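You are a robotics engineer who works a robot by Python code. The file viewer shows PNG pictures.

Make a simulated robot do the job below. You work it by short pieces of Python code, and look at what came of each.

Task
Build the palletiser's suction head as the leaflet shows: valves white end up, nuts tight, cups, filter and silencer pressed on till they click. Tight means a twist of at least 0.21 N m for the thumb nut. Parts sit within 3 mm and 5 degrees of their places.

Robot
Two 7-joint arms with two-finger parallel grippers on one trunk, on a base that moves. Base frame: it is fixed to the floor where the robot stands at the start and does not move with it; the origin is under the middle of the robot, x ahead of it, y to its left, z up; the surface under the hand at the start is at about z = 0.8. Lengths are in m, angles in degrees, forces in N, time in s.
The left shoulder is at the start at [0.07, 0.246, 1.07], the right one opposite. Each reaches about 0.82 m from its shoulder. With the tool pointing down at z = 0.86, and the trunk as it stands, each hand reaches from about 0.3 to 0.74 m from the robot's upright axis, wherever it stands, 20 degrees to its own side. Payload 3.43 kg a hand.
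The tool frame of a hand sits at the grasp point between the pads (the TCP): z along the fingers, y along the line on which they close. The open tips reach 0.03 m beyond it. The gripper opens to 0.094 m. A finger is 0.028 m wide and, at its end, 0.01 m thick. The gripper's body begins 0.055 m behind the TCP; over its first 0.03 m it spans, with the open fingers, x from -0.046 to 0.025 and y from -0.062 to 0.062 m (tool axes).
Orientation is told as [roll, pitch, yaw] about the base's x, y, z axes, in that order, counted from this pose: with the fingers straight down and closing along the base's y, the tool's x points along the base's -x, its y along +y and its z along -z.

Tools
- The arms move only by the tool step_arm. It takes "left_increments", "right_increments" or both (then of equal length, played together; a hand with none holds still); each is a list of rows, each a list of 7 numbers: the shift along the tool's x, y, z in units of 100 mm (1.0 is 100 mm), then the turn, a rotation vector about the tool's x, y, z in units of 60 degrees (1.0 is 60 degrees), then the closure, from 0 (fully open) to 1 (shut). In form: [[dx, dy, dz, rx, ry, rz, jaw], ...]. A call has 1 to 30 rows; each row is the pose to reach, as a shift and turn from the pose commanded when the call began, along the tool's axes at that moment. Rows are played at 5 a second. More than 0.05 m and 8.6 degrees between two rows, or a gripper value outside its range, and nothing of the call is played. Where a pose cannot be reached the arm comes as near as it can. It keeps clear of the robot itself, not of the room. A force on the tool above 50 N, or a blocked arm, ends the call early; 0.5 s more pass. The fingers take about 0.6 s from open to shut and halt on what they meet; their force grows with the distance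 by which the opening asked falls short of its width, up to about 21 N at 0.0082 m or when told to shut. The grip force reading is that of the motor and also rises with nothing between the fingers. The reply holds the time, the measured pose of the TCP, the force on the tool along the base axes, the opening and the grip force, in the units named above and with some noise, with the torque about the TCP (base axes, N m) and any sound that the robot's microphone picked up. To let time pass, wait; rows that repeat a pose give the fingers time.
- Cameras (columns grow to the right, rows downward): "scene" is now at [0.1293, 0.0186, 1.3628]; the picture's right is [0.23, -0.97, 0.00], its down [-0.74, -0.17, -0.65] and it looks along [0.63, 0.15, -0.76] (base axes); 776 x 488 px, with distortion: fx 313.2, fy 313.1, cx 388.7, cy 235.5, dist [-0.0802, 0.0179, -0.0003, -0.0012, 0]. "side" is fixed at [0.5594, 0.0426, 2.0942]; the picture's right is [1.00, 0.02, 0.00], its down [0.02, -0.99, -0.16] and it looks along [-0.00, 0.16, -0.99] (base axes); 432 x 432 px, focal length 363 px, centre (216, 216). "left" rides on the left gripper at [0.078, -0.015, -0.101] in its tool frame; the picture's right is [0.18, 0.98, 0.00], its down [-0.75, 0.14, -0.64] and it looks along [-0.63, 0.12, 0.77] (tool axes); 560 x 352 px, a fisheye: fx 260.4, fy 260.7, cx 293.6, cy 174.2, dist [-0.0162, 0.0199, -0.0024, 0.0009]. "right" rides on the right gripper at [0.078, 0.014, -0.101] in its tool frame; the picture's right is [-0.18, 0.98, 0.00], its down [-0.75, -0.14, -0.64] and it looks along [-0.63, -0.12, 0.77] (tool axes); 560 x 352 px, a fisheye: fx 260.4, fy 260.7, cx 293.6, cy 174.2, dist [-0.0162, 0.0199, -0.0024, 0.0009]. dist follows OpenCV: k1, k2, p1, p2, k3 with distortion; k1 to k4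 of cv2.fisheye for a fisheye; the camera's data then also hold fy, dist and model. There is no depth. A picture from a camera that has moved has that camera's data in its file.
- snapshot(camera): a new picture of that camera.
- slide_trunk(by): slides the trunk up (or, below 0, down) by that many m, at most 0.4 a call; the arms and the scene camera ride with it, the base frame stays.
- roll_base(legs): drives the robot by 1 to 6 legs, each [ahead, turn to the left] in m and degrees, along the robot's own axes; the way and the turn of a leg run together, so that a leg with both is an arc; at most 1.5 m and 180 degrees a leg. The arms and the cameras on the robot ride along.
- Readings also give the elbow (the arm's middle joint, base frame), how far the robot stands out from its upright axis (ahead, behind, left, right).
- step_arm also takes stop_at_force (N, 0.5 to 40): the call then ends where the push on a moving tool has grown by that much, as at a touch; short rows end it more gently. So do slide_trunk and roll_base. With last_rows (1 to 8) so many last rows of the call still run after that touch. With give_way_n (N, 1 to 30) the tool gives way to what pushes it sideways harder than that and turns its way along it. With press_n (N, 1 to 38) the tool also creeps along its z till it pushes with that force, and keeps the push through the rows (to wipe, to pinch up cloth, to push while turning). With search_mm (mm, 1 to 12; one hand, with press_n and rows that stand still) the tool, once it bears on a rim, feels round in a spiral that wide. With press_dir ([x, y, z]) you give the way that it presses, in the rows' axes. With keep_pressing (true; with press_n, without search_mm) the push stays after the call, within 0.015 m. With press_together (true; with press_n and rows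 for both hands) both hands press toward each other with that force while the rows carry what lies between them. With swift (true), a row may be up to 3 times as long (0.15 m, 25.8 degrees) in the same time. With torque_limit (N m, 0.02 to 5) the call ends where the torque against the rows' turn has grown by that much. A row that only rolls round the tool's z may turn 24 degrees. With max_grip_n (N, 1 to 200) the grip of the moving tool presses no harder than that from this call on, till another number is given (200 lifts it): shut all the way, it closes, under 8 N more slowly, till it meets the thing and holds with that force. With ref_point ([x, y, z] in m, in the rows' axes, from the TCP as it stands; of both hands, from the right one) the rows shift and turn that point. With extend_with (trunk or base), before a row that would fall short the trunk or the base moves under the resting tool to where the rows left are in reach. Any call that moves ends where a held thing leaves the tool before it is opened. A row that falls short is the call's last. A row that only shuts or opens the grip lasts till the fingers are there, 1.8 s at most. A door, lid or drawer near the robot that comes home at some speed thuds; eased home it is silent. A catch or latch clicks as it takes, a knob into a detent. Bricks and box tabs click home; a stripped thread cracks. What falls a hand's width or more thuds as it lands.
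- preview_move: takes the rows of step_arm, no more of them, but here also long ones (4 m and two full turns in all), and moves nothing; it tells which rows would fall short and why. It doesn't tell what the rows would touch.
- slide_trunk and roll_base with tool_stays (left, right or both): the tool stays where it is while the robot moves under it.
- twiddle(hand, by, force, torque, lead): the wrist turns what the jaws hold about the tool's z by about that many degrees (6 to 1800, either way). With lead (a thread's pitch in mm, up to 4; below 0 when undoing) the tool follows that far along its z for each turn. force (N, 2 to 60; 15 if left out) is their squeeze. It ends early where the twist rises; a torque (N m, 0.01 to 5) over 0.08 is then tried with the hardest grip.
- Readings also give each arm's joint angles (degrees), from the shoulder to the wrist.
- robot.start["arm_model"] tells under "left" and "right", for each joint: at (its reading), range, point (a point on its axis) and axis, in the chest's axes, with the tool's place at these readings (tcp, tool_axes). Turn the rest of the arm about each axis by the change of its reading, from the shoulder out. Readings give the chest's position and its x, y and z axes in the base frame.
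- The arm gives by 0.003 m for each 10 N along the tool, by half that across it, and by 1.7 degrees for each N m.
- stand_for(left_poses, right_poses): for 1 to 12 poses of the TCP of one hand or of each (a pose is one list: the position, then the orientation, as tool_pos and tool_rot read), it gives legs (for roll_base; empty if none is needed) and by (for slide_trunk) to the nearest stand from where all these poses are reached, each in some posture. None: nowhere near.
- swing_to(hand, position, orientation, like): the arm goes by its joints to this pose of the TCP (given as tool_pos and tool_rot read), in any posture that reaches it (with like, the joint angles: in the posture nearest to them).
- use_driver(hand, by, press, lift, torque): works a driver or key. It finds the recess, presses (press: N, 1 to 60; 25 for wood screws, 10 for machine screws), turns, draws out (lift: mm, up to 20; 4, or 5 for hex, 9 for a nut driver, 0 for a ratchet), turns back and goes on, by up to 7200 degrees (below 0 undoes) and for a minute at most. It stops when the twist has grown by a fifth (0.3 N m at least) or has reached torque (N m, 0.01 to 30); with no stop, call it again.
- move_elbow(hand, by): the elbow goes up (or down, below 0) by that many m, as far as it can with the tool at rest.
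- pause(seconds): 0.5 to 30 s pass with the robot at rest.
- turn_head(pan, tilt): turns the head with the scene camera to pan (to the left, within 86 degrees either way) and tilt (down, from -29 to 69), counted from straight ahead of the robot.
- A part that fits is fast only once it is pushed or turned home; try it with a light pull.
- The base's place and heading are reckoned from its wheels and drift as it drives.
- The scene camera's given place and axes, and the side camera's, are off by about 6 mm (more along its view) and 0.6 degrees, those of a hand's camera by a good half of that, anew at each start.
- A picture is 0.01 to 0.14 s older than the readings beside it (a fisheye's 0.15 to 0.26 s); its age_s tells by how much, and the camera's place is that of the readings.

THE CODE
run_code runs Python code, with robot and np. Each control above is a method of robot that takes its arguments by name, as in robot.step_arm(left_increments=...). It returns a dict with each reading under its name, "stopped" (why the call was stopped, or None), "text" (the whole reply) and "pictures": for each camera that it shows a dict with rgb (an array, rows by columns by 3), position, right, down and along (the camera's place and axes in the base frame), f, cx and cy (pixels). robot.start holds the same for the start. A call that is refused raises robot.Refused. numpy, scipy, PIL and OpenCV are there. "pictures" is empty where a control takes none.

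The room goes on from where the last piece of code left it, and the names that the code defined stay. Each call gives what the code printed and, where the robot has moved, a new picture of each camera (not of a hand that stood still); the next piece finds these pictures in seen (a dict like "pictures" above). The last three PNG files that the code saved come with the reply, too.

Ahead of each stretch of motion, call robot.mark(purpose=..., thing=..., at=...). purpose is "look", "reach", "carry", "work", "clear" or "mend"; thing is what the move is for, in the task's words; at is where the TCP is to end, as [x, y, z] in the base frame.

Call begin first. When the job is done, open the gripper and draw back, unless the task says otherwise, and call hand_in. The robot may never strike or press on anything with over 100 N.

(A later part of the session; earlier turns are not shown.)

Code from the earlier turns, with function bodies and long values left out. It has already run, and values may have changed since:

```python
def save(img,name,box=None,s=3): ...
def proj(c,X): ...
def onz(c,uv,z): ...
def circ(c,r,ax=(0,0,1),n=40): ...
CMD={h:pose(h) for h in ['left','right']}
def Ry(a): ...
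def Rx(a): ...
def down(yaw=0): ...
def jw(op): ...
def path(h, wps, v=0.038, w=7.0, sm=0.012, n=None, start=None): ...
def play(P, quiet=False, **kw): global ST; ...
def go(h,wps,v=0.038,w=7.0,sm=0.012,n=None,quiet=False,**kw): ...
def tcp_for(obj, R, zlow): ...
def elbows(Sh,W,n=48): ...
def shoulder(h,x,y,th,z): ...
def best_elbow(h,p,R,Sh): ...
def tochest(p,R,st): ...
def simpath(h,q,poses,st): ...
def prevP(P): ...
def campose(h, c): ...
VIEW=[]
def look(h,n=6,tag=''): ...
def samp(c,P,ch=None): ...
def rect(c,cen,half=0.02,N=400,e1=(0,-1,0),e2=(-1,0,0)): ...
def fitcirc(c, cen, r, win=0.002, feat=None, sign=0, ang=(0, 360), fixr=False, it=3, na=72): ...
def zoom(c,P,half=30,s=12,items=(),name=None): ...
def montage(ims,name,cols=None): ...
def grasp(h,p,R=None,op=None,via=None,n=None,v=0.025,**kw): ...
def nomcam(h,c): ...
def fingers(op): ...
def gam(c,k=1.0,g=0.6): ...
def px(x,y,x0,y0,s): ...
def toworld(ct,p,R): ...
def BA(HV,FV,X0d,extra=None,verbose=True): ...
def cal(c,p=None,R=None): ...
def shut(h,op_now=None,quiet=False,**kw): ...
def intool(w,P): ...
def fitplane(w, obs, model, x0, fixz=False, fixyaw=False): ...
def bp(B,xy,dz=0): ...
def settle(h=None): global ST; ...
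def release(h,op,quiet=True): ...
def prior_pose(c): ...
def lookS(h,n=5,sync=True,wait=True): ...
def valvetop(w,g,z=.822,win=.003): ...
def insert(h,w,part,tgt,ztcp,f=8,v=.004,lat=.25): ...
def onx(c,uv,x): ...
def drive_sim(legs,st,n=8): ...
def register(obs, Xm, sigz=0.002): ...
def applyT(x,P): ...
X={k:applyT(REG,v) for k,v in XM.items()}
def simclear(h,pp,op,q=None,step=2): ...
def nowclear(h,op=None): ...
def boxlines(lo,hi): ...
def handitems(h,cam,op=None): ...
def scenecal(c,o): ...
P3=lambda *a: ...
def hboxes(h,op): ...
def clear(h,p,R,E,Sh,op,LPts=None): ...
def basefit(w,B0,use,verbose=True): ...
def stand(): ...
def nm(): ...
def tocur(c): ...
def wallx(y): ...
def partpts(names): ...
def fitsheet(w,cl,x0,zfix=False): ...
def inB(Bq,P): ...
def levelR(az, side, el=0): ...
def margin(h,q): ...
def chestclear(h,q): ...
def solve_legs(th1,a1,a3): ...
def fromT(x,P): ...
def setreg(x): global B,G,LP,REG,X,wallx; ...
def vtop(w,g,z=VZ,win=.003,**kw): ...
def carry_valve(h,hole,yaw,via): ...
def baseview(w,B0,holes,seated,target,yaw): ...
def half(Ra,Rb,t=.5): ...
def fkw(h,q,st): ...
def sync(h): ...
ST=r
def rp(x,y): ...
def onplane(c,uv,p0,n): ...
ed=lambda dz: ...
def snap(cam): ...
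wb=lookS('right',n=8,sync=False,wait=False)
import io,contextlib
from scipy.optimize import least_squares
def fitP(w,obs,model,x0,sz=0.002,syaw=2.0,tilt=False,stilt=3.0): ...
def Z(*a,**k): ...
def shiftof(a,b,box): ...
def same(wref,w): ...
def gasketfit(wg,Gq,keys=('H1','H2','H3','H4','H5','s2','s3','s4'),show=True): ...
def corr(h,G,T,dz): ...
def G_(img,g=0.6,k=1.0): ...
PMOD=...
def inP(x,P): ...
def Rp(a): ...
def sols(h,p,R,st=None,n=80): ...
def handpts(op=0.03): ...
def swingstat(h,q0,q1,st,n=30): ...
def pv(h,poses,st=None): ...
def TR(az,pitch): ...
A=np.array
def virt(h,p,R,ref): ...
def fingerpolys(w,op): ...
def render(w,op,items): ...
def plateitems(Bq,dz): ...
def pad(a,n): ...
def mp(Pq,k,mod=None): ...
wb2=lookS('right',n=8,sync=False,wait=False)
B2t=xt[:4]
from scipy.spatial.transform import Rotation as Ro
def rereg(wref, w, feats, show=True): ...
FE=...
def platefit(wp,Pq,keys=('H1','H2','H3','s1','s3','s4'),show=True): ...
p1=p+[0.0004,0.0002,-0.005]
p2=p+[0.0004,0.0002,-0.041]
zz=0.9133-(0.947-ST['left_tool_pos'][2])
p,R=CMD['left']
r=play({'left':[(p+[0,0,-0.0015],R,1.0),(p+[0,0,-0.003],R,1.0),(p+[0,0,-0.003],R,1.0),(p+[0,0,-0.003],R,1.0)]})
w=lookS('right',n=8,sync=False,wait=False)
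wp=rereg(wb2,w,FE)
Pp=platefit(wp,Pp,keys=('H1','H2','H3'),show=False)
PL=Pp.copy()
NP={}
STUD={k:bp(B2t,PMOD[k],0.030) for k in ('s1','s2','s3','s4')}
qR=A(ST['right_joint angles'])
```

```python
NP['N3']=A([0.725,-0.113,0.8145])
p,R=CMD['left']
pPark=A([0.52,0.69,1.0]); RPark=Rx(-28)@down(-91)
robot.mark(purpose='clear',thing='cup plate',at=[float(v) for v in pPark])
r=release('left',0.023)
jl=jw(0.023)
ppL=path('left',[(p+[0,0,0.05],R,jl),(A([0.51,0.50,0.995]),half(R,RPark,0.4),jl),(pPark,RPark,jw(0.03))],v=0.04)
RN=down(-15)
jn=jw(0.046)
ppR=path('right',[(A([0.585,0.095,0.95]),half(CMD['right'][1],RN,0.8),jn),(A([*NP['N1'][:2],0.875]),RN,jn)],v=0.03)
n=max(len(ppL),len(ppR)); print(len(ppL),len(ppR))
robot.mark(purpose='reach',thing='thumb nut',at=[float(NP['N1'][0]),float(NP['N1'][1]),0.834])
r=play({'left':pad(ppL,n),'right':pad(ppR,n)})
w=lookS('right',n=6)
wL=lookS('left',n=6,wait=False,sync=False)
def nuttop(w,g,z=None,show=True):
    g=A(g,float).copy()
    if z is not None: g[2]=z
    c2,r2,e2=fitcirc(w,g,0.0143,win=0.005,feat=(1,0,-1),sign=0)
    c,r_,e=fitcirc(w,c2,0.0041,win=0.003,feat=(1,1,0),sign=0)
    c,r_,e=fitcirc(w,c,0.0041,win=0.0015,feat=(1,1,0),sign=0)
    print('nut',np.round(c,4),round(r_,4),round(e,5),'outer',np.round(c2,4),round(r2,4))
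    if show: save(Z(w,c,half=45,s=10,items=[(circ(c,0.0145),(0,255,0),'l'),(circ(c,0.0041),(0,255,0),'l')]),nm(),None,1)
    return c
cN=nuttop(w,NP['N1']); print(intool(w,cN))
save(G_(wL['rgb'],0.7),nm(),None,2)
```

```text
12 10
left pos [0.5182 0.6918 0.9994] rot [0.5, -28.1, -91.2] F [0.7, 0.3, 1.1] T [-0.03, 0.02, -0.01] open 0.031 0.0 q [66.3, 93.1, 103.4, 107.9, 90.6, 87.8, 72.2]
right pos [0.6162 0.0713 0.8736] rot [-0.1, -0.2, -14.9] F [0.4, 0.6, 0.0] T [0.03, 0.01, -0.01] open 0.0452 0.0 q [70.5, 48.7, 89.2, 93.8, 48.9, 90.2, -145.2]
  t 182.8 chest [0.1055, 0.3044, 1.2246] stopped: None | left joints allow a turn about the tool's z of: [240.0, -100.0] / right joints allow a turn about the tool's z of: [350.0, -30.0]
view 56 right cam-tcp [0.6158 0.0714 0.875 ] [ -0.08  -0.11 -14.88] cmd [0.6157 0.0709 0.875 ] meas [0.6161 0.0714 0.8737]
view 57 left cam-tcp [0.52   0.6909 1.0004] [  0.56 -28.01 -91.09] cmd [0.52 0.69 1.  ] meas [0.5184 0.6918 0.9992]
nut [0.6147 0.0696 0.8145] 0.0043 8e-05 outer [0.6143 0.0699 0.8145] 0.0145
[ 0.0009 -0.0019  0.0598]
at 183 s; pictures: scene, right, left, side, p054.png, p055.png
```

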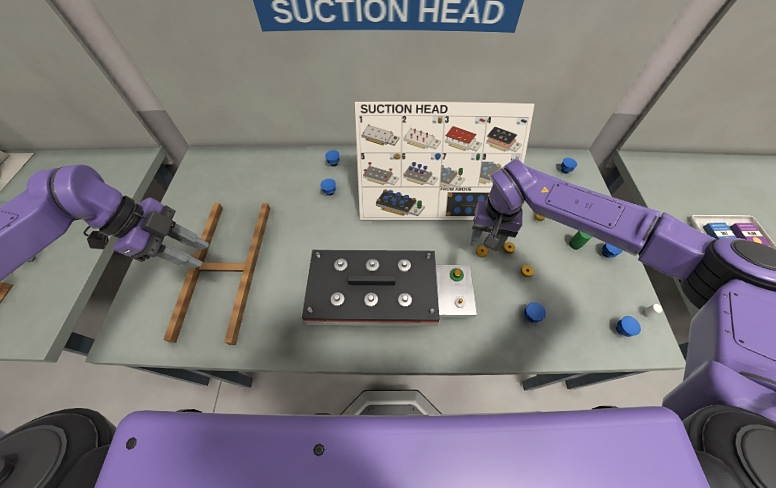

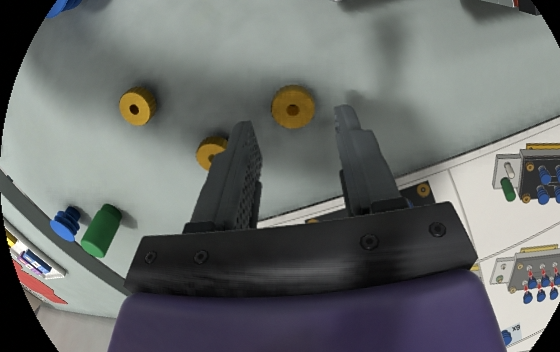

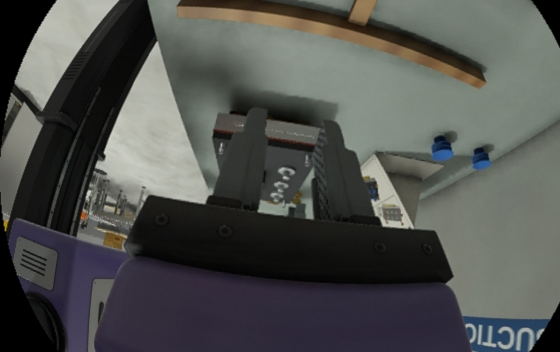

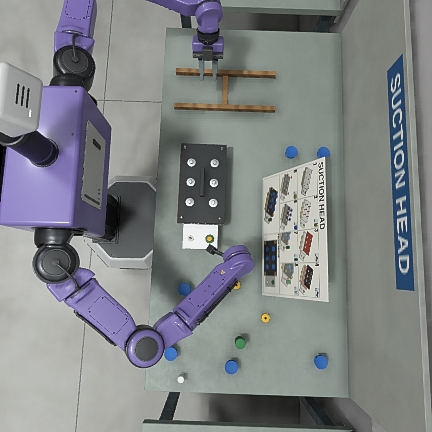

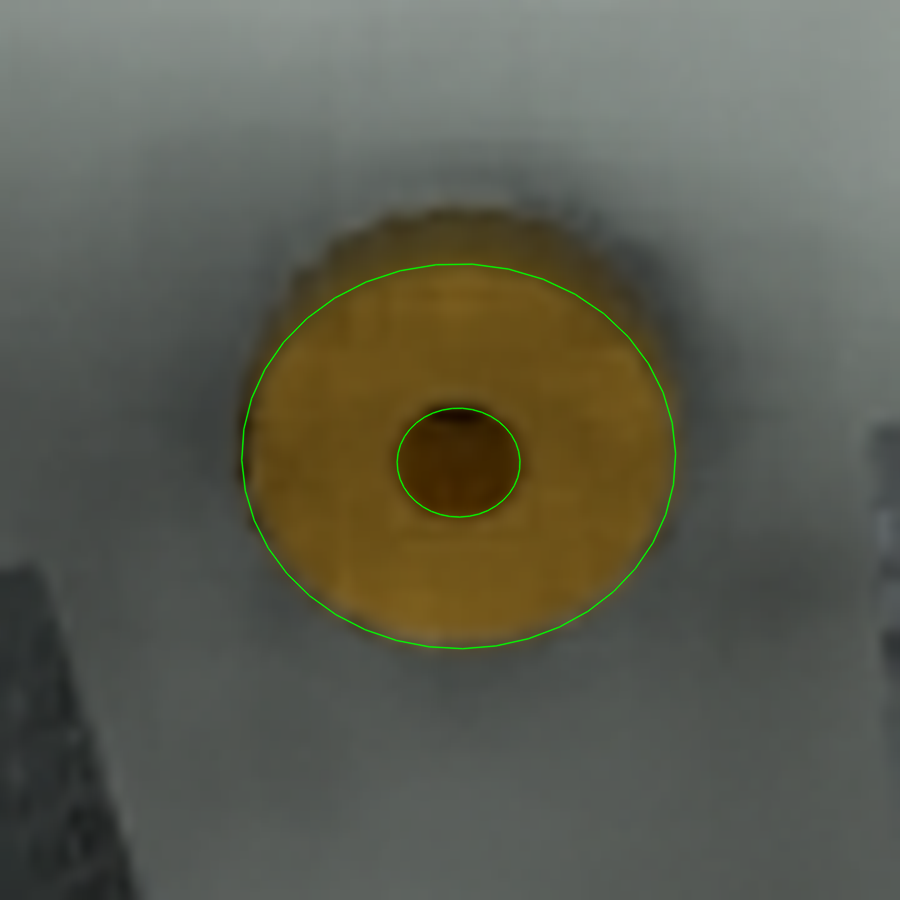

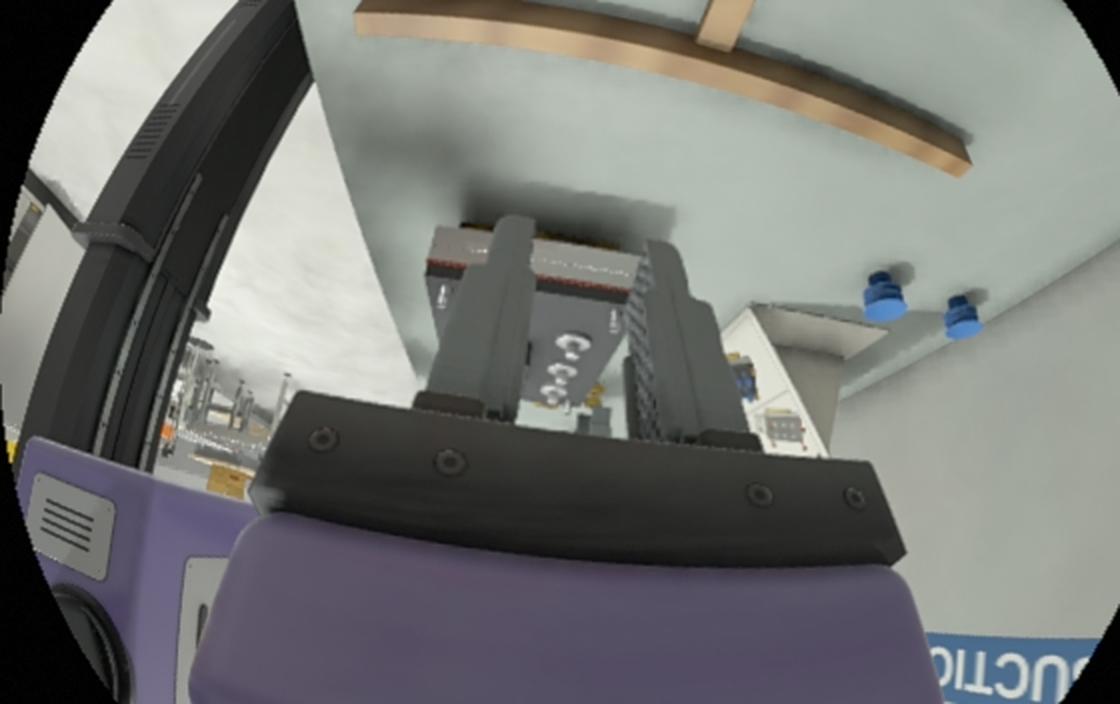

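```python
def grabnut(w,cN):
    p,R=CMD['right']
    d=intool(w,cN)
    pg=p+R@A([d[0],d[1],0]); pg2=pg+R@A([0,0,d[2]-0.0195])
    r=go('right',[(pg+(pg2-pg)*0.3,R,jn),(pg2,R,jn)],v=0.015,sm=0.004)
    r=shut('right')
    return r
r=grabnut(w,cN)
w=lookS('right',n=6)
g=w['tcp']+w['R']@A([0,0,0.0195])
cH=nuttop(w,g); print(intool(w,cH))
```

```text
right pos [0.6155 0.0692 0.8327] rot [-0.2, -0.2, -14.9] F [-0.5, -0.1, 0.3] T [-0.02, -0.03, 0.0] open 0.0452 0.1 q [67.0, 46.6, 88.0, 89.5, 48.9, 84.9, -144.2]
  t 184.7 chest [0.1054, 0.3046, 1.2246] stopped: None | right joints allow a turn about the tool's z of: [350.0, -30.0]
right pos [0.6156 0.0692 0.8324] rot [-0.2, -0.2, -14.9] F [0.7, -0.5, -0.3] T [0.01, 0.02, 0.04] open 0.0285 21.5 q [67.0, 46.5, 88.0, 89.4, 48.9, 84.9, -144.2]
  t 186.2 chest [0.1053, 0.3046, 1.2246] stopped: None | right joints allow a turn about the tool's z of: [350.0, -30.0]
view 58 right cam-tcp [0.6168 0.0686 0.8351] [ -0.21  -0.09 -14.94] cmd [0.6147 0.0697 0.834 ] meas [0.6156 0.0693 0.8324]
nut [0.6143 0.0694 0.8142] 0.0043 0.00013 outer [0.6134 0.0695 0.8142] 0.0147
[0.002  0.0001 0.0195]
at 187 s; pictures: scene, right, side, p056.png
```

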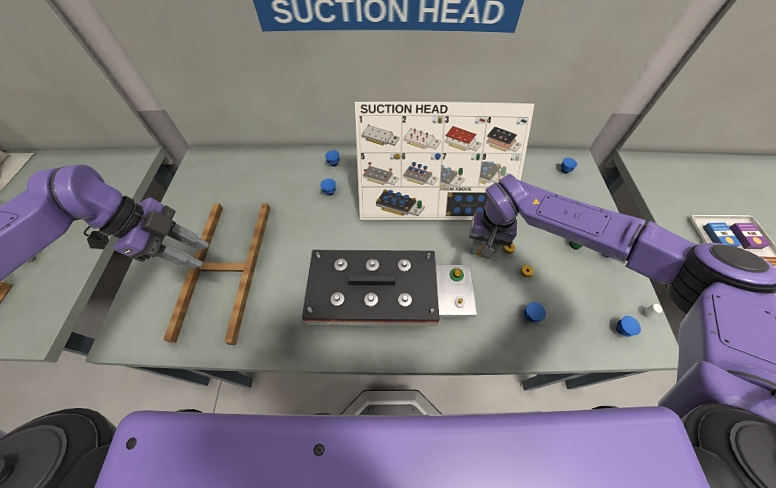

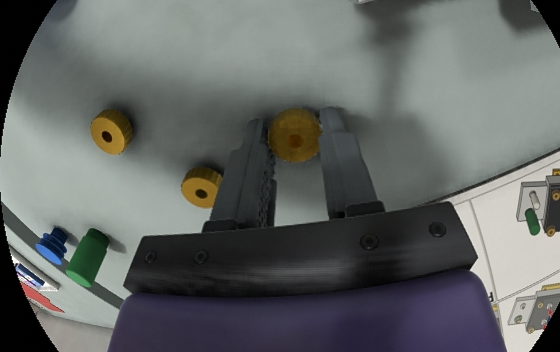

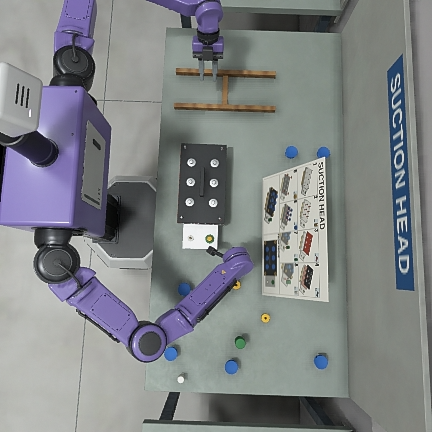

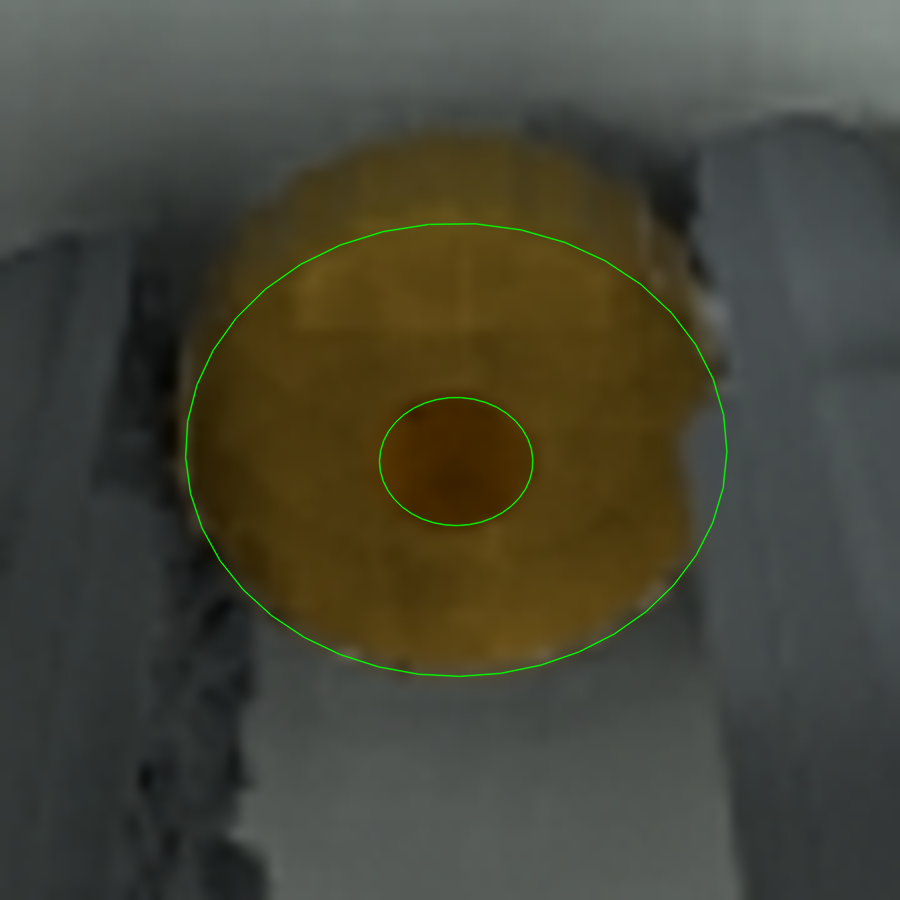

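```python
dN=intool(w,cH); wgrip=w
def tostud(k,R,via=None,off=0.013,h=0.018):
    p,R0=CMD['right']
    T=STUD[k]; xh=R[:,0]
    ph=A([T[0],T[1],T[2]+h+0.0335])-xh*(off+dN[0])
    wps=[(p+[0,0,0.04],R0,1.0)]
    for v_ in (via or []): wps.append((A(v_),half(R0,R,0.5),1.0))
    wps+=[(ph+[0.004,-0.02,0.012],R,1.0),(ph,R,1.0)]
    robot.mark(purpose='carry',thing='thumb nut',at=[float(T[0]),float(T[1]),0.925])
    return go('right',wps,v=0.036)
r=tostud('s2',down(-5),via=[(0.605,0.14,0.94),(0.595,0.3,0.962)])
w=lookS('right',n=8)
wL=lookS('left',n=8,wait=False,sync=False)
g=w['tcp']+w['R']@dN
cH=nuttop(w,g,show=False); print(intool(w,cH))
T=STUD['s2']
save(Z({**w,'rgb':G_(w['rgb'],0.6)},T,half=50,s=10,items=[(circ(T,0.003),(0,255,0),'l'),(circ(T-[0,0,0.0144],0.004),(255,0,0),'l'),(circ(cH,0.0041),(0,255,0),'l')]),nm(),None,1)
save(Z({**wL,'rgb':G_(wL['rgb'],0.6)},T+[0,0,0.01],half=35,s=14,items=[(circ(T,0.003),(0,255,0),'l'),(circ(cH,0.0145),(0,255,0),'l')]),nm(),None,1)
```

```text
right pos [0.5816 0.4673 0.9461] rot [0.3, -0.2, -4.9] F [0.4, -0.9, -0.4] T [0.01, 0.0, 0.0] open 0.0285 20.9 q [78.7, -16.1, 88.3, 53.4, 48.7, 101.7, -137.1]
  t 190.3 chest [0.1055, 0.3045, 1.225] stopped: None | right joints allow a turn about the tool's z of: [210.0, -40.0]
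view 59 right cam-tcp [0.5826 0.468  0.9466] [ 0.4  -0.18 -4.74] cmd [0.5835 0.4662 0.945 ] meas [0.5815 0.4677 0.9461]
view 60 left cam-tcp [0.52   0.691  1.0003] [  0.55 -28.03 -91.09] cmd [0.52 0.69 1.  ] meas [0.5184 0.6919 0.9991]
nut [0.58   0.468  0.9268] 0.0044 7e-05 outer [0.5797 0.4679 0.9268] 0.0142
[ 0.0021 -0.0002  0.0195]
at 191 s; pictures: scene, right, side, p057.png, p058.png
```

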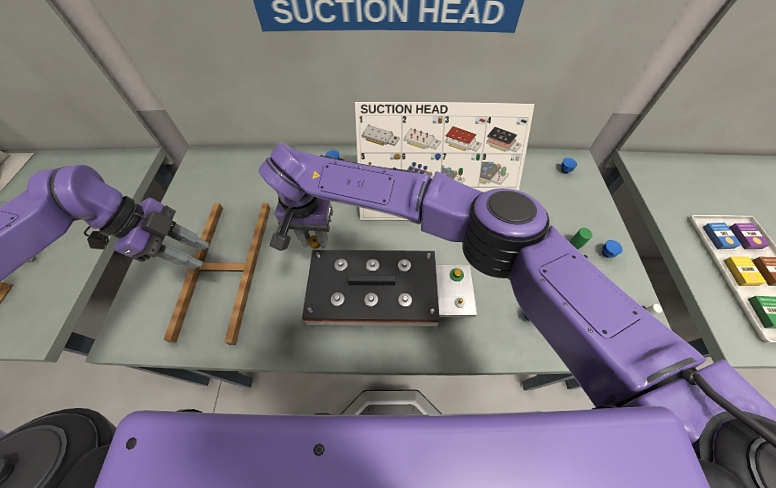

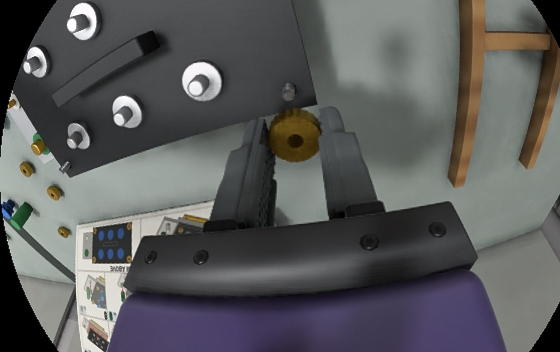

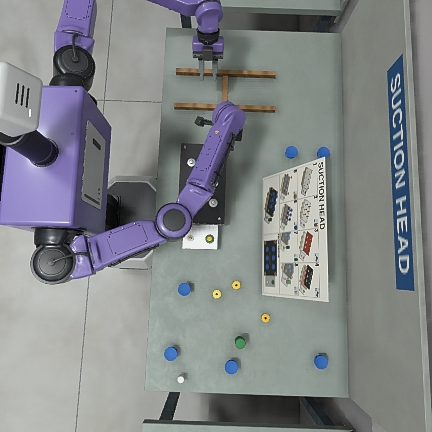

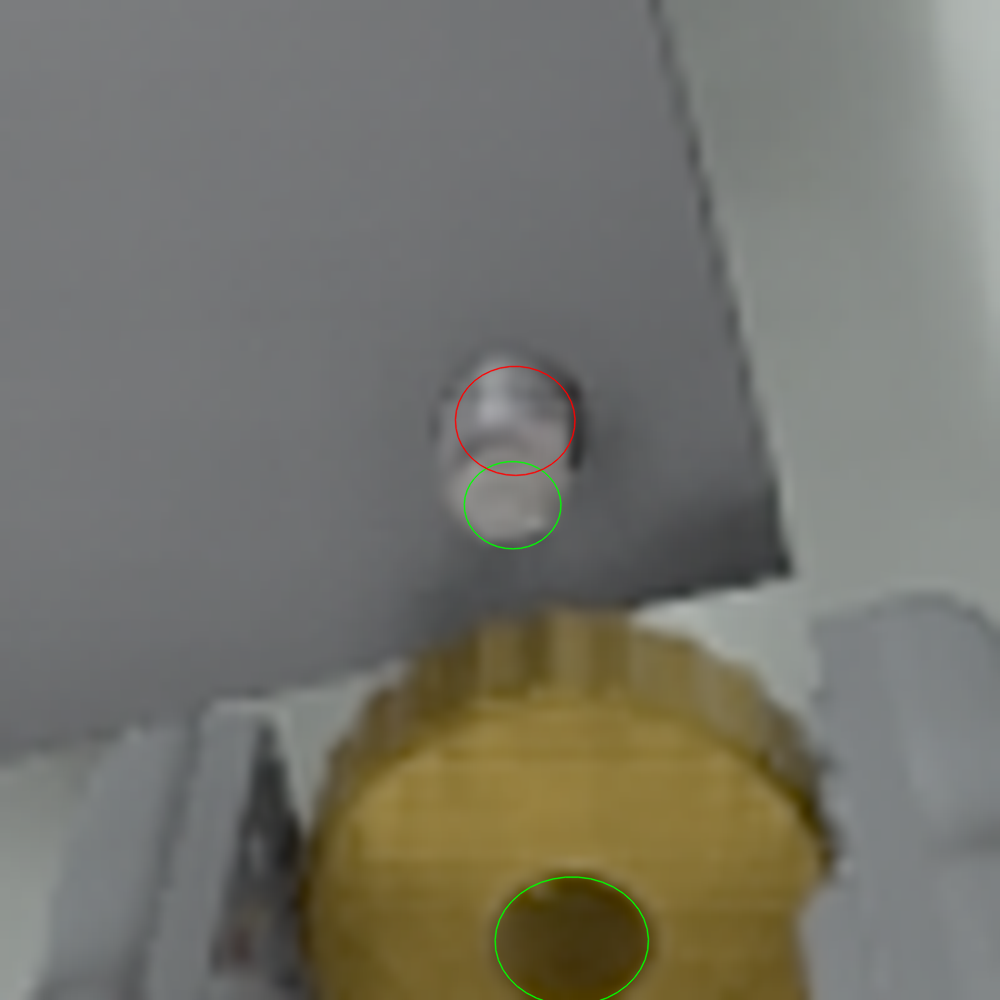

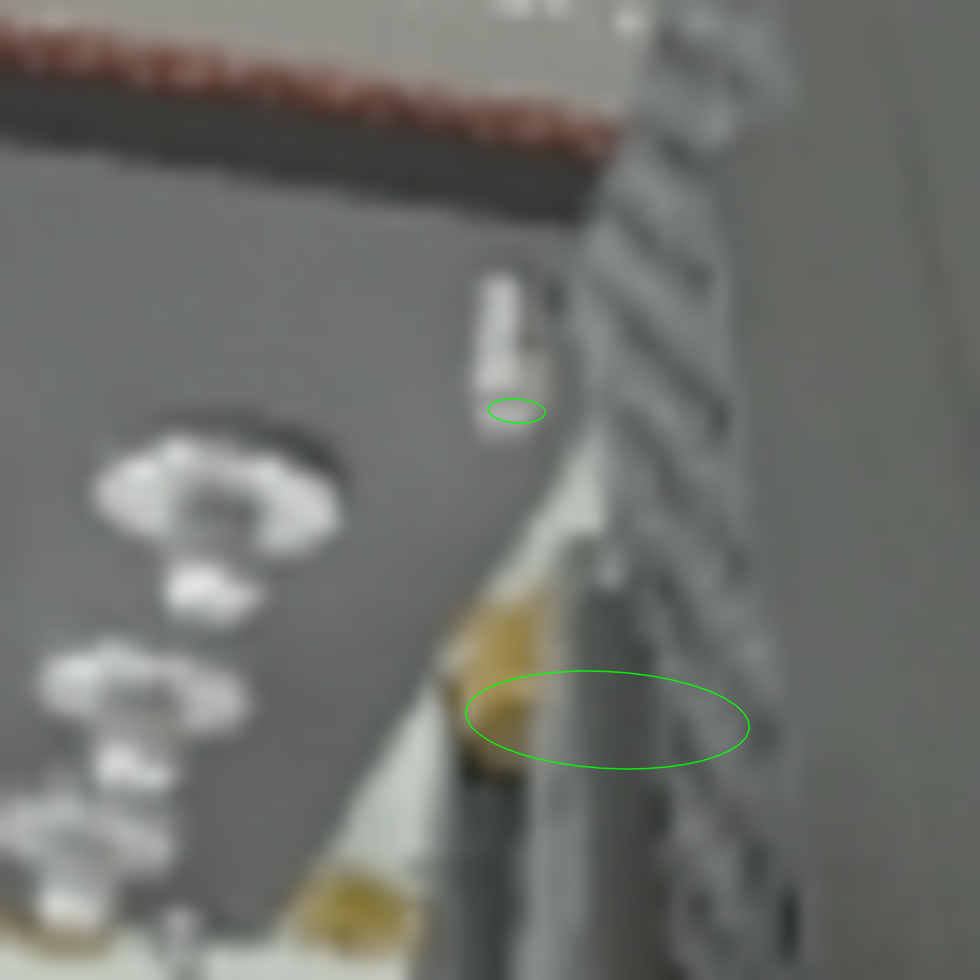

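```python
wh=w
def mkview(wref,x):
    d=dict(wref);dR=Ro.from_rotvec(np.radians(x[3:6])).as_matrix()
    d['position']=A(wref['position'])+x[:3]
    for k in ('right','down','along'): d[k]=dR@A(wref[k])
    d['tcp']=d['position']+dR@(wref['tcp']-A(wref['position'])); d['R']=dR@wref['R']
    return d
v56=cal(VIEW[56]) if False else None
def quiet(f,*a,**k):
    with contextlib.redirect_stdout(io.StringIO()): return f(*a,**k)
vs={'wb':wb,'wp':wp,'56':cal(VIEW[56]),'58':wgrip}
ob=[]
for vn,v in vs.items():
    for k in ('N1','N2','N4'):
        if vn=='56' and k=='N4': continue
        c=quiet(nuttop,v,NP[k],show=False)
        c,r_,e=fitcirc(v,c,0.0041,win=0.0015,feat=(1,1,0),sign=0)
        print(vn,k,np.round(c,4),round(r_,4),round(e,5)); 
        if e<3e-4: ob.append((vn,k,proj(v,c).ravel()))
vn_=list(vs); kn=['N1','N2','N4']
def f(x):
    out=[]
    for vn,k,uv in ob:
        i=vn_.index(vn); v=mkview(vs[vn],x[8+6*i:14+6*i]); P=A([x[2*kn.index(k)],x[2*kn.index(k)+1],x[6]])
        if vn=='58' and k=='N1': P=P+wgrip['R'][:,1]*x[7]
        out+=list((proj(v,P).ravel()-uv)/0.25)
    c=x[8:].reshape(-1,6)
    return np.r_[out,(c[:,:3]/0.001).ravel(),(c[:,3:]/0.2).ravel(),x[7]/0.001]
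x0=np.r_[NP['N1'][:2],NP['N2'][:2],NP['N4'][:2],0.8145,0,np.zeros(24)]
o=least_squares(f,x0,x_scale=np.r_[[.001]*8,([.001]*3+[.1]*3)*4])
print(np.round(o.x[:8],4)); print(np.round(o.x[8:].reshape(-1,6)*[1000,1000,1000,1,1,1],2)); print(np.round(o.fun[:2*len(ob)]*.25,2))
v=mkview(wgrip,o.x[26:32]); print(intool(v,A([o.x[0],o.x[1],o.x[6]])+wgrip['R'][:,1]*o.x[7]))
# plate in the hover view
Ph=platefit(wh,PL,keys=('H2','H3','H4','H5','H6'),show=True)
print(PL)
```

```text
wb N1 [0.6152 0.0695 0.8145] 0.0039 0.00013
wb N2 [ 0.5579 -0.0347  0.8145] 0.0036 0.00011
wb N4 [ 0.6256 -0.0039  0.8145] 0.0041 0.0001
wp N1 [0.6157 0.0709 0.8145] 0.004 0.00013
wp N2 [ 0.5577 -0.033   0.8145] 0.004 8e-05
wp N4 [ 0.6253 -0.002   0.8145] 0.0038 0.00011
56 N1 [0.6147 0.0696 0.8145] 0.0043 8e-05
56 N2 [ 0.557  -0.0351  0.8145] 0.0043 4e-05
58 N1 [0.6141 0.0695 0.8145] 0.0043 0.00013
58 N2 [ 0.5563 -0.0352  0.8145] 0.0043 5e-05
58 N4 [ 0.6242 -0.0042  0.8145] 0.0043 8e-05
[ 0.614   0.0702  0.5567 -0.0336  0.624  -0.0028  0.8157  0.    ]
[[-0.12 -0.1  -0.   -0.01  0.03 -0.06]
 [-0.24 -0.36 -0.   -0.13  0.06 -0.01]
 [-0.07  0.15 -0.14  0.04  0.   -0.03]
 [ 0.43  0.31  0.15  0.03 -0.02  0.03]]
[-0.    0.05 -0.    0.   -0.01 -0.07  0.03 -0.14  0.02  0.07 -0.09  0.06 -0.    0.02  0.01 -0.03  0.    0.03 -0.03  0.    0.04 -0.02]
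[0.0028 0.0002 0.0182]
H2 [0.     0.0002 0.    ] 0.0139 7e-05
H3 [0.0001 0.0002 0.    ] 0.014 0.00012
H4 [-0.0001  0.      0.    ] 0.014 5e-05
H5 [ 0.0001 -0.0002  0.    ] 0.0141 8e-05
H6 [ 0.0001 -0.0004  0.    ] 0.0142 0.00013
[ 0.5023  0.3446  0.8785 -1.2506 -0.     -0.    ] [-0.18  0.11 -0.18 -0.01  0.04  0.13  0.14 -0.15  0.15 -0.18]
[ 0.5023  0.3446  0.8785 -1.183  -0.0513 -0.336 ] [-0.02  0.02 -0.04 -0.02 -0.01  0.03  0.03 -0.06  0.03  0.03]
[ 0.5027  0.3453  0.8791 -1.2141]
at 191 s; pictures: p059.png
```

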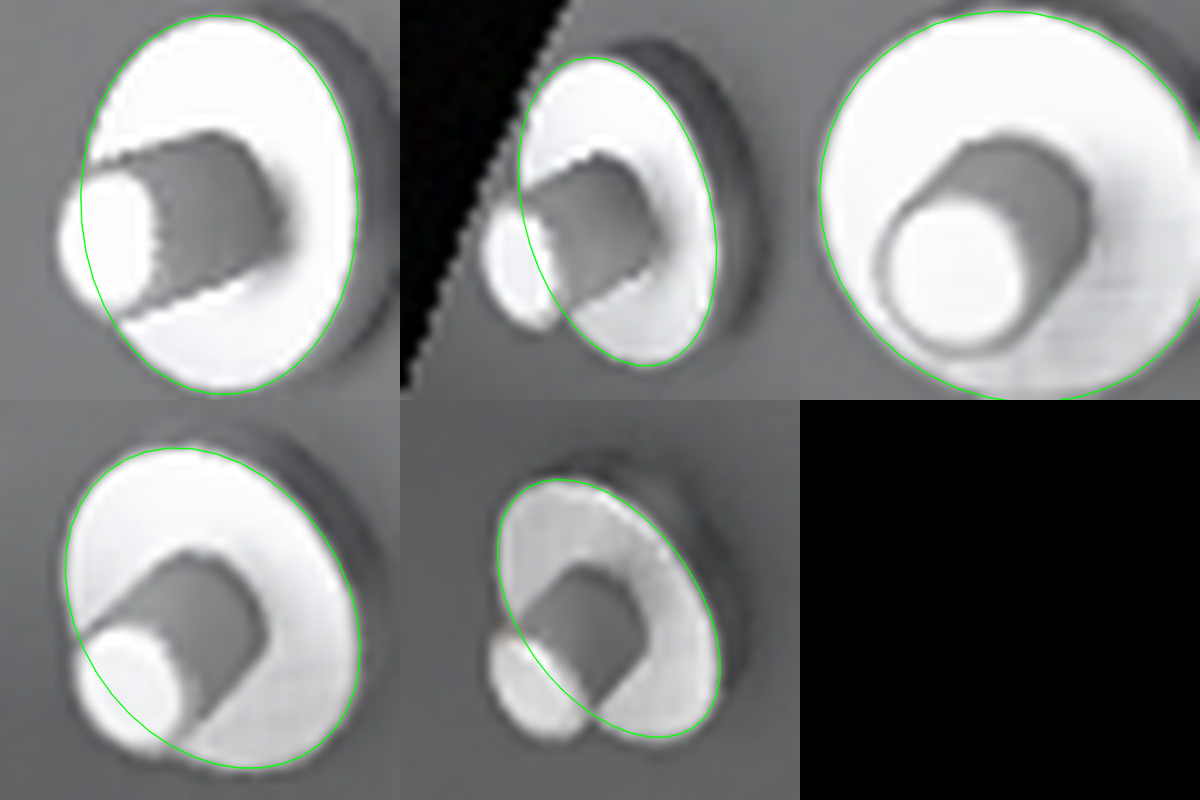

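```python
dN=A([0.0028,0.0001,0.0182])
_,box=zoom(wh,STUD['s2'],half=50,s=10)
uvT=px(507,497,box[0],box[1],10)
T2=onz(wh,uvT,Ph[2]+0.0144).ravel(); print(T2, inP(Ph,T2))
SOFF={k:inP(PL,STUD[k]) for k in STUD}; print(SOFF)
SOFF['s2']=(SOFF['s2']+inP(Ph,T2))/2
def align(w,T,dN,gap):
    p,R=CMD['right']
    c=w['tcp']+w['R']@dN
    return p+A([T[0]-c[0],T[1]-c[1],T[2]+gap+0.015-c[2]])
Tt=bp(Ph,SOFF['s2'][:2],0.0144)
pa=align(wh,Tt,dN,0.004); p,R=CMD['right']; print(pa-p)
r=go('right',[(pa+[0,0,0.004],R,1.0),(pa,R,1.0)],v=0.008,sm=0.003)
w=lookS('right',n=8)
Ph2=platefit(w,Ph,keys=('H4','H5','H6'),show=False)
Tt=bp(Ph2,SOFF['s2'][:2],0.0144); print('rest',align(w,Tt,dN,0)-CMD['right'][0])
wL=lookS('left',n=8,wait=False,sync=False)
T=Tt
save(Z({**w,'rgb':G_(w['rgb'],0.6)},T,half=50,s=10,items=[(circ(T,0.003),(0,255,0),'l'),(circ(T-[0,0,0.0144],0.004),(255,0,0),'l')]),nm(),None,1)
save(Z({**wL,'rgb':G_(wL['rgb'],0.6)},T+[0,0,0.01],half=35,s=14),nm(),None,1)
```

```text
[0.5682 0.4672 0.8929] [0.0631 0.1241 0.0144]
{'s1': array([-0.0647,  0.1236,  0.0144]), 's2': array([0.0633, 0.1236, 0.0144]), 's3': array([-0.0647, -0.1244,  0.0144]), 's4': array([ 0.0633, -0.1244,  0.0144])}
[-0.0111 -0.0013 -0.0163]
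right pos [0.5705 0.4652 0.9304] rot [0.3, -0.1, -4.9] F [-0.4, -0.2, -0.9] T [0.01, 0.04, 0.0] open 0.0285 20.7 q [75.8, -14.7, 88.8, 56.5, 45.6, 101.5, -135.1]
  t 192.1 chest [0.1055, 0.3048, 1.2251] stopped: None | right joints allow a turn about the tool's z of: [220.0, -40.0]
view 61 right cam-tcp [0.5715 0.465  0.9314] [ 0.26 -0.11 -4.87] cmd [0.571  0.4666 0.9301] meas [0.5704 0.4652 0.9303]
H4 [-0.  0.  0.] 0.014 8e-05
H5 [0.0001 0.     0.    ] 0.0142 0.0001
H6 [-0.0001  0.      0.    ] 0.0142 0.00014
[ 0.5019  0.3444  0.8793 -1.3043 -0.      0.    ] [ 0.02  0.04 -0.04 -0.08  0.03  0.04]
[ 0.5019  0.3444  0.8792 -1.3101 -0.0172  0.0003] [ 0.01  0.04 -0.04 -0.08  0.03  0.05]
rest [-0.0003  0.0012 -0.004 ]
view 62 left cam-tcp [0.5199 0.691  1.0002] [  0.55 -28.03 -91.1 ] cmd [0.52 0.69 1.  ] meas [0.5184 0.692  0.9991]
at 193 s; pictures: scene, right, side, p060.png, p061.png
```

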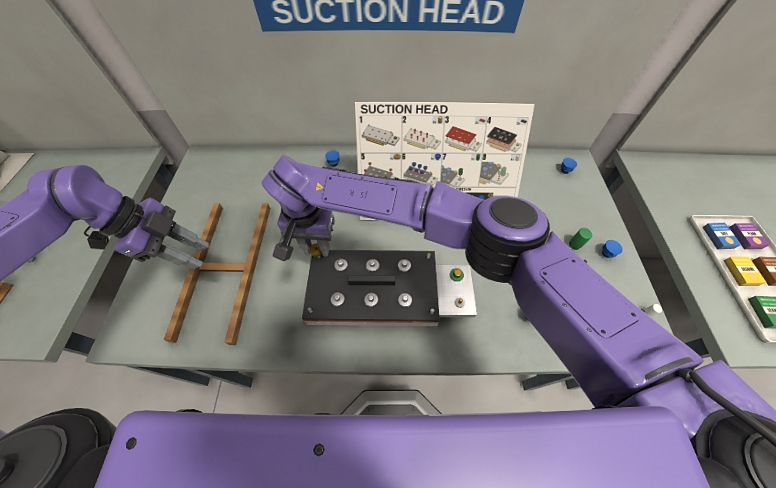

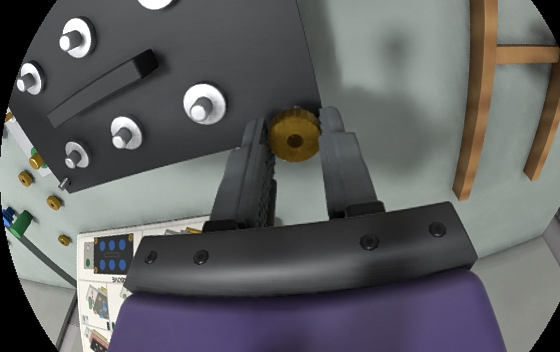

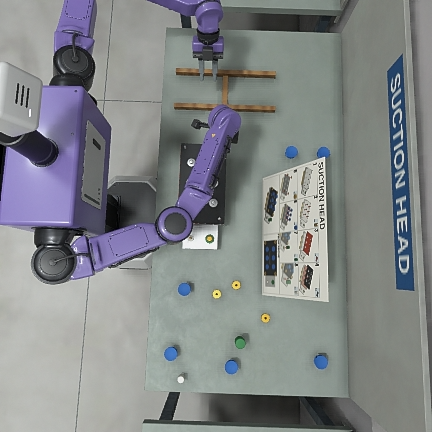

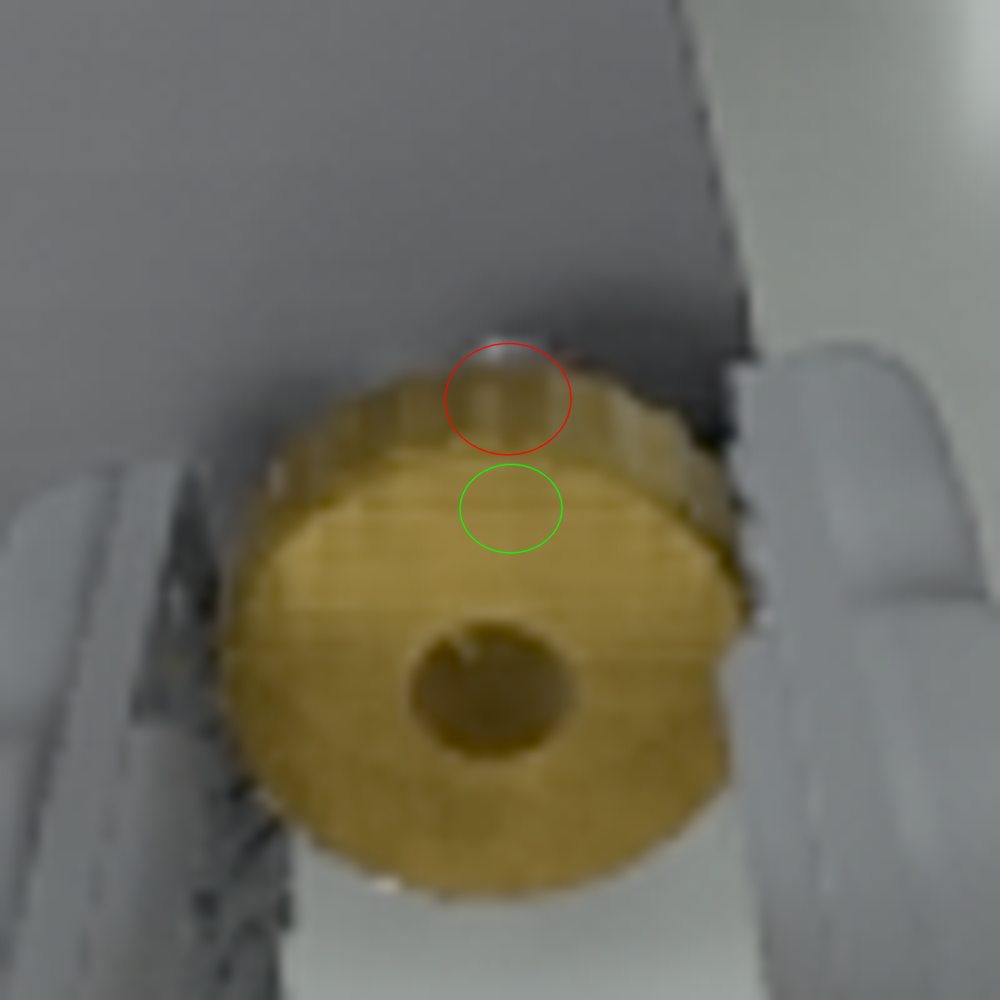

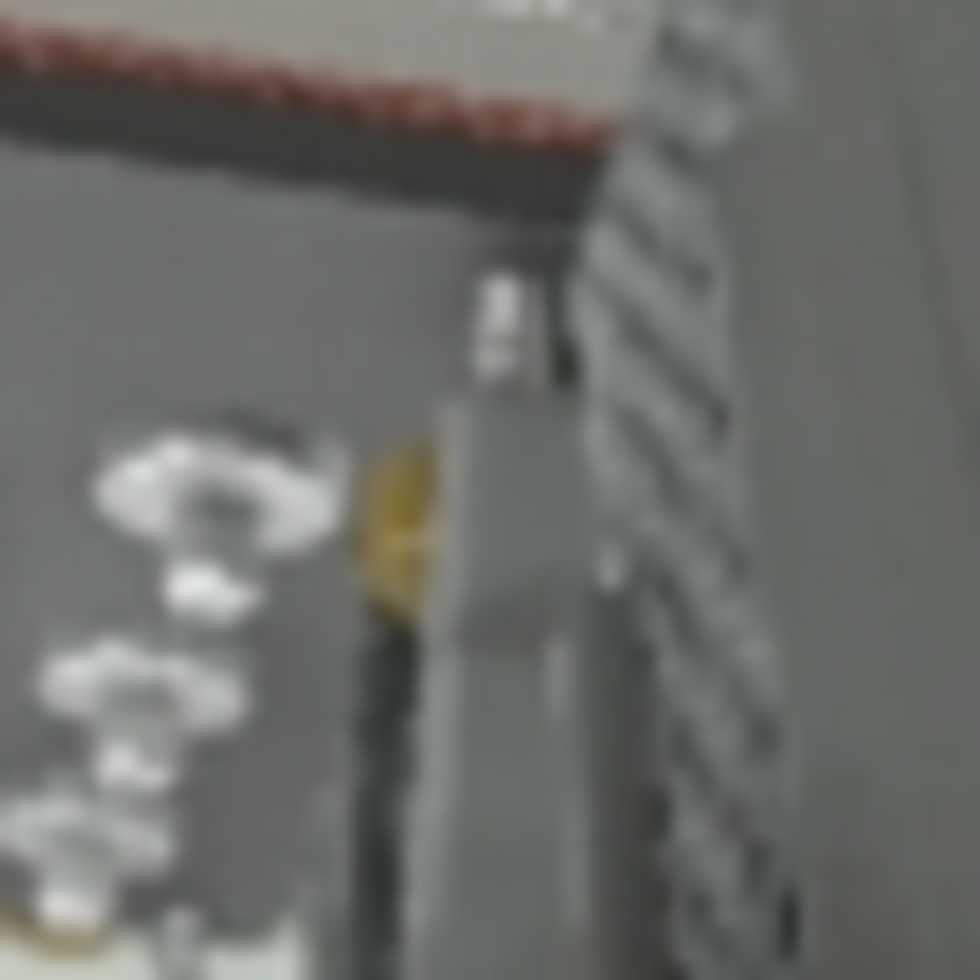

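```python
p,R=CMD['right']; z0=ST['right_tool_pos'][2]
p1=p+[-0.0003,0.001,-0.001]
r=go('right',[(p1,R,1.0),(p1+[0,0,-0.014],R,1.0)],v=0.0015,sm=0.001,stop_at_force=4)
w=lookS('right',n=8)
Ph2=platefit(w,Ph,keys=('H4','H5','H6'),show=False)
Tt=bp(Ph2,SOFF['s2'][:2],0.0144); print('rest',align(w,Tt,dN,0)-CMD['right'][0], ST['right_mean force'],ST['right_tool_pos'][2]-z0)
cH=nuttop(w,w['tcp']+w['R']@dN); print(intool(w,cH))
```

```text
right pos [0.5699 0.467  0.9188] rot [0.2, -0.2, -4.9] F [-0.6, 0.2, 0.9] T [-0.04, 0.0, 0.02] open 0.0285 21.4 q [74.6, -15.4, 88.2, 55.3, 45.4, 100.3, -134.9]
  t 195.3 chest [0.1054, 0.3047, 1.2251] stopped: stopped in row 11 (right hand): the force on the tool changed by as much as was asked; the commanded pose now lies on the row's line, as far along as the tool got | right joints allow a turn about the tool's z of: [210.0, -40.0] / stopped in row 11 (right hand): the force on the tool changed by as much as was asked; the commanded pose now lies on the row's line, as far along as the tool got
view 63 right cam-tcp [0.5704 0.4661 0.9191] [ 0.22 -0.15 -4.85] cmd [0.5699 0.467  0.9188] meas [0.5699 0.467  0.9188]
H4 [-0.  0.  0.] 0.014 8e-05
H5 [ 0.0001 -0.      0.    ] 0.0142 0.0001
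H6 [-0.0001  0.0002  0.    ] 0.0142 9e-05
[ 0.5023  0.3447  0.8787 -1.2617  0.      0.    ] [ 0.    0.03  0.   -0.09 -0.    0.06]
[ 0.5022  0.3448  0.8789 -1.242   0.0526 -0.0008] [ 0.01  0.03 -0.02 -0.08  0.01  0.05]
rest [0.0007 0.0001 0.0074] [-0.12, -0.81, 0.56] -0.011500000000000066
nut [0.5672 0.467  0.9007] 0.0043 7e-05 outer [0.5668 0.4668 0.9007] 0.0141
[0.003  0.0001 0.0182]
at 196 s; pictures: scene, right, side, p062.png
```

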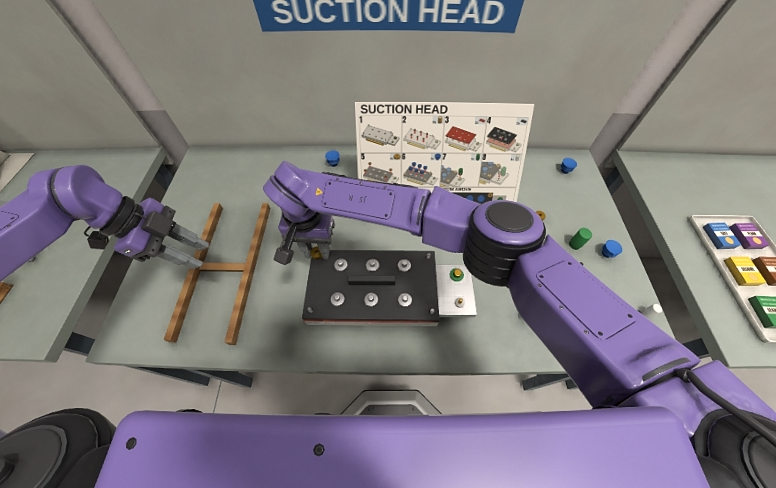

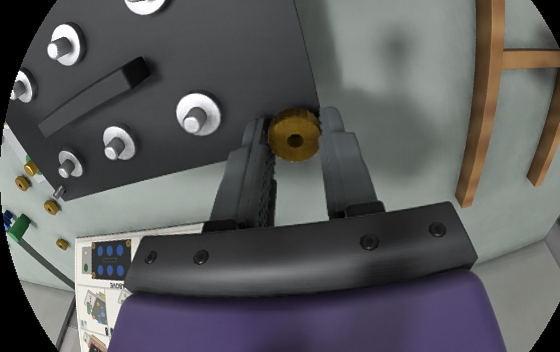

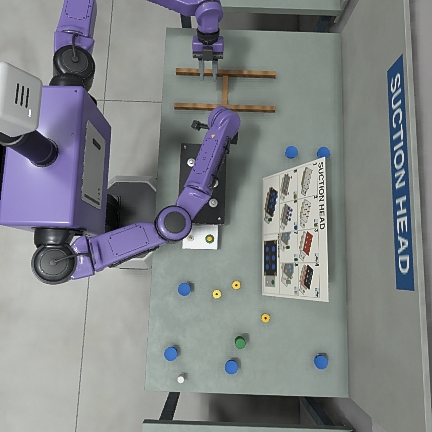

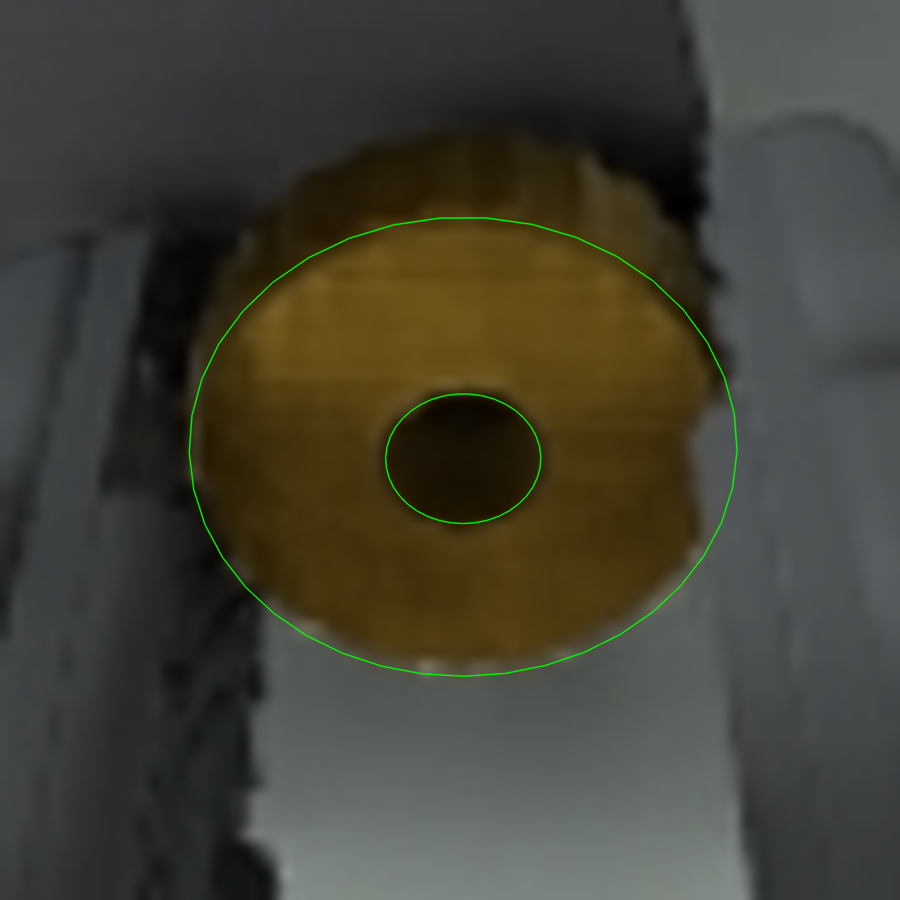

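```python
p,R=CMD['right']
robot.mark(purpose='work',thing='thumb nut',at=[0.568,0.467,0.912])
j2=jw(0.0365)
pc=p+R@A([0.0027,0,0])
r=play({'right':[(p,R,j2),(p,R,j2),(pc,R,j2),(pc,R,j2)]})
w0=lookS('right',n=6)
cH=nuttop(w0,w0['tcp']+w0['R']@A([0,0,0.0182]),show=False); print(intool(w0,cH))
r=robot.twiddle(hand='right',by=360,force=15,torque=0.3,lead=1.25)
print(r['text'])
ST=r; sync('right')
```

```text
right pos [0.5683 0.4662 0.9192] rot [0.2, -0.2, -4.9] F [-0.2, -0.7, 0.4] T [-0.02, 0.0, -0.01] open 0.0369 0.2 q [74.6, -15.0, 88.1, 56.2, 45.3, 100.3, -134.3]
  t 197.0 chest [0.1054, 0.3049, 1.2251] stopped: None | right joints allow a turn about the tool's z of: [210.0, -40.0]
view 64 right cam-tcp [0.5676 0.4668 0.9186] [ 0.28 -0.06 -4.89] cmd [0.5675 0.4668 0.9189] meas [0.5682 0.4661 0.9191]
nut [0.5677 0.467  0.9007] 0.0043 0.0001 outer [0.5673 0.467  0.9007] 0.0141
[0.0003 0.0005 0.0182]
clock: 217.3
left_tool_pos: [0.5184, 0.692, 0.9991]
left_tool_rot: [0.5, -28.1, -91.0]
left_ft_force: [0.3, 0.4, -0.3]
left_mean force: [-0.06, -0.18, -0.04]
left_ft_torque: [-0.02, 0.0, -0.02]
left_opening: 0.031
left_gripper_force: 0.1
left_joint angles: [66.3, 93.0, 103.4, 107.9, 90.4, 87.8, 72.4]
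left_elbow: [0.1945, 0.8412, 1.225]
right_tool_pos: [0.5672, 0.4672, 0.9178]
right_tool_rot: [0.2, 0.3, 175.4]
right_ft_force: [-0.1, 0.0, 0.1]
right_mean force: [-0.36, -0.01, -0.32]
right_ft_torque: [0.0, -0.01, -0.04]
right_opening: 0.0446
right_gripper_force: 0.0
right_joint angles: [71.8, -15.4, 92.1, 55.9, 38.8, 103.8, 43.3]
right_elbow: [0.432, 0.1598, 1.1416]
trunk travel left (down, up): [-0.806, 0.034]
robot x, y, heading: [0.1073, 0.3044, -0.5]
stands out: [0.564, 0.272, 0.596, 0.313]
chest position: [0.1054, 0.3049, 1.2245]
chest axes: [[1.0, -0.0069, -0.0002], [0.0069, 1.0, -0.0003], [0.0002, 0.0003, 1.0]]
head pan, tilt: [-0.1, 58.0]
fingers rolled: 360.0
strokes: 3
at 217 s; pictures: scene, right, side
```

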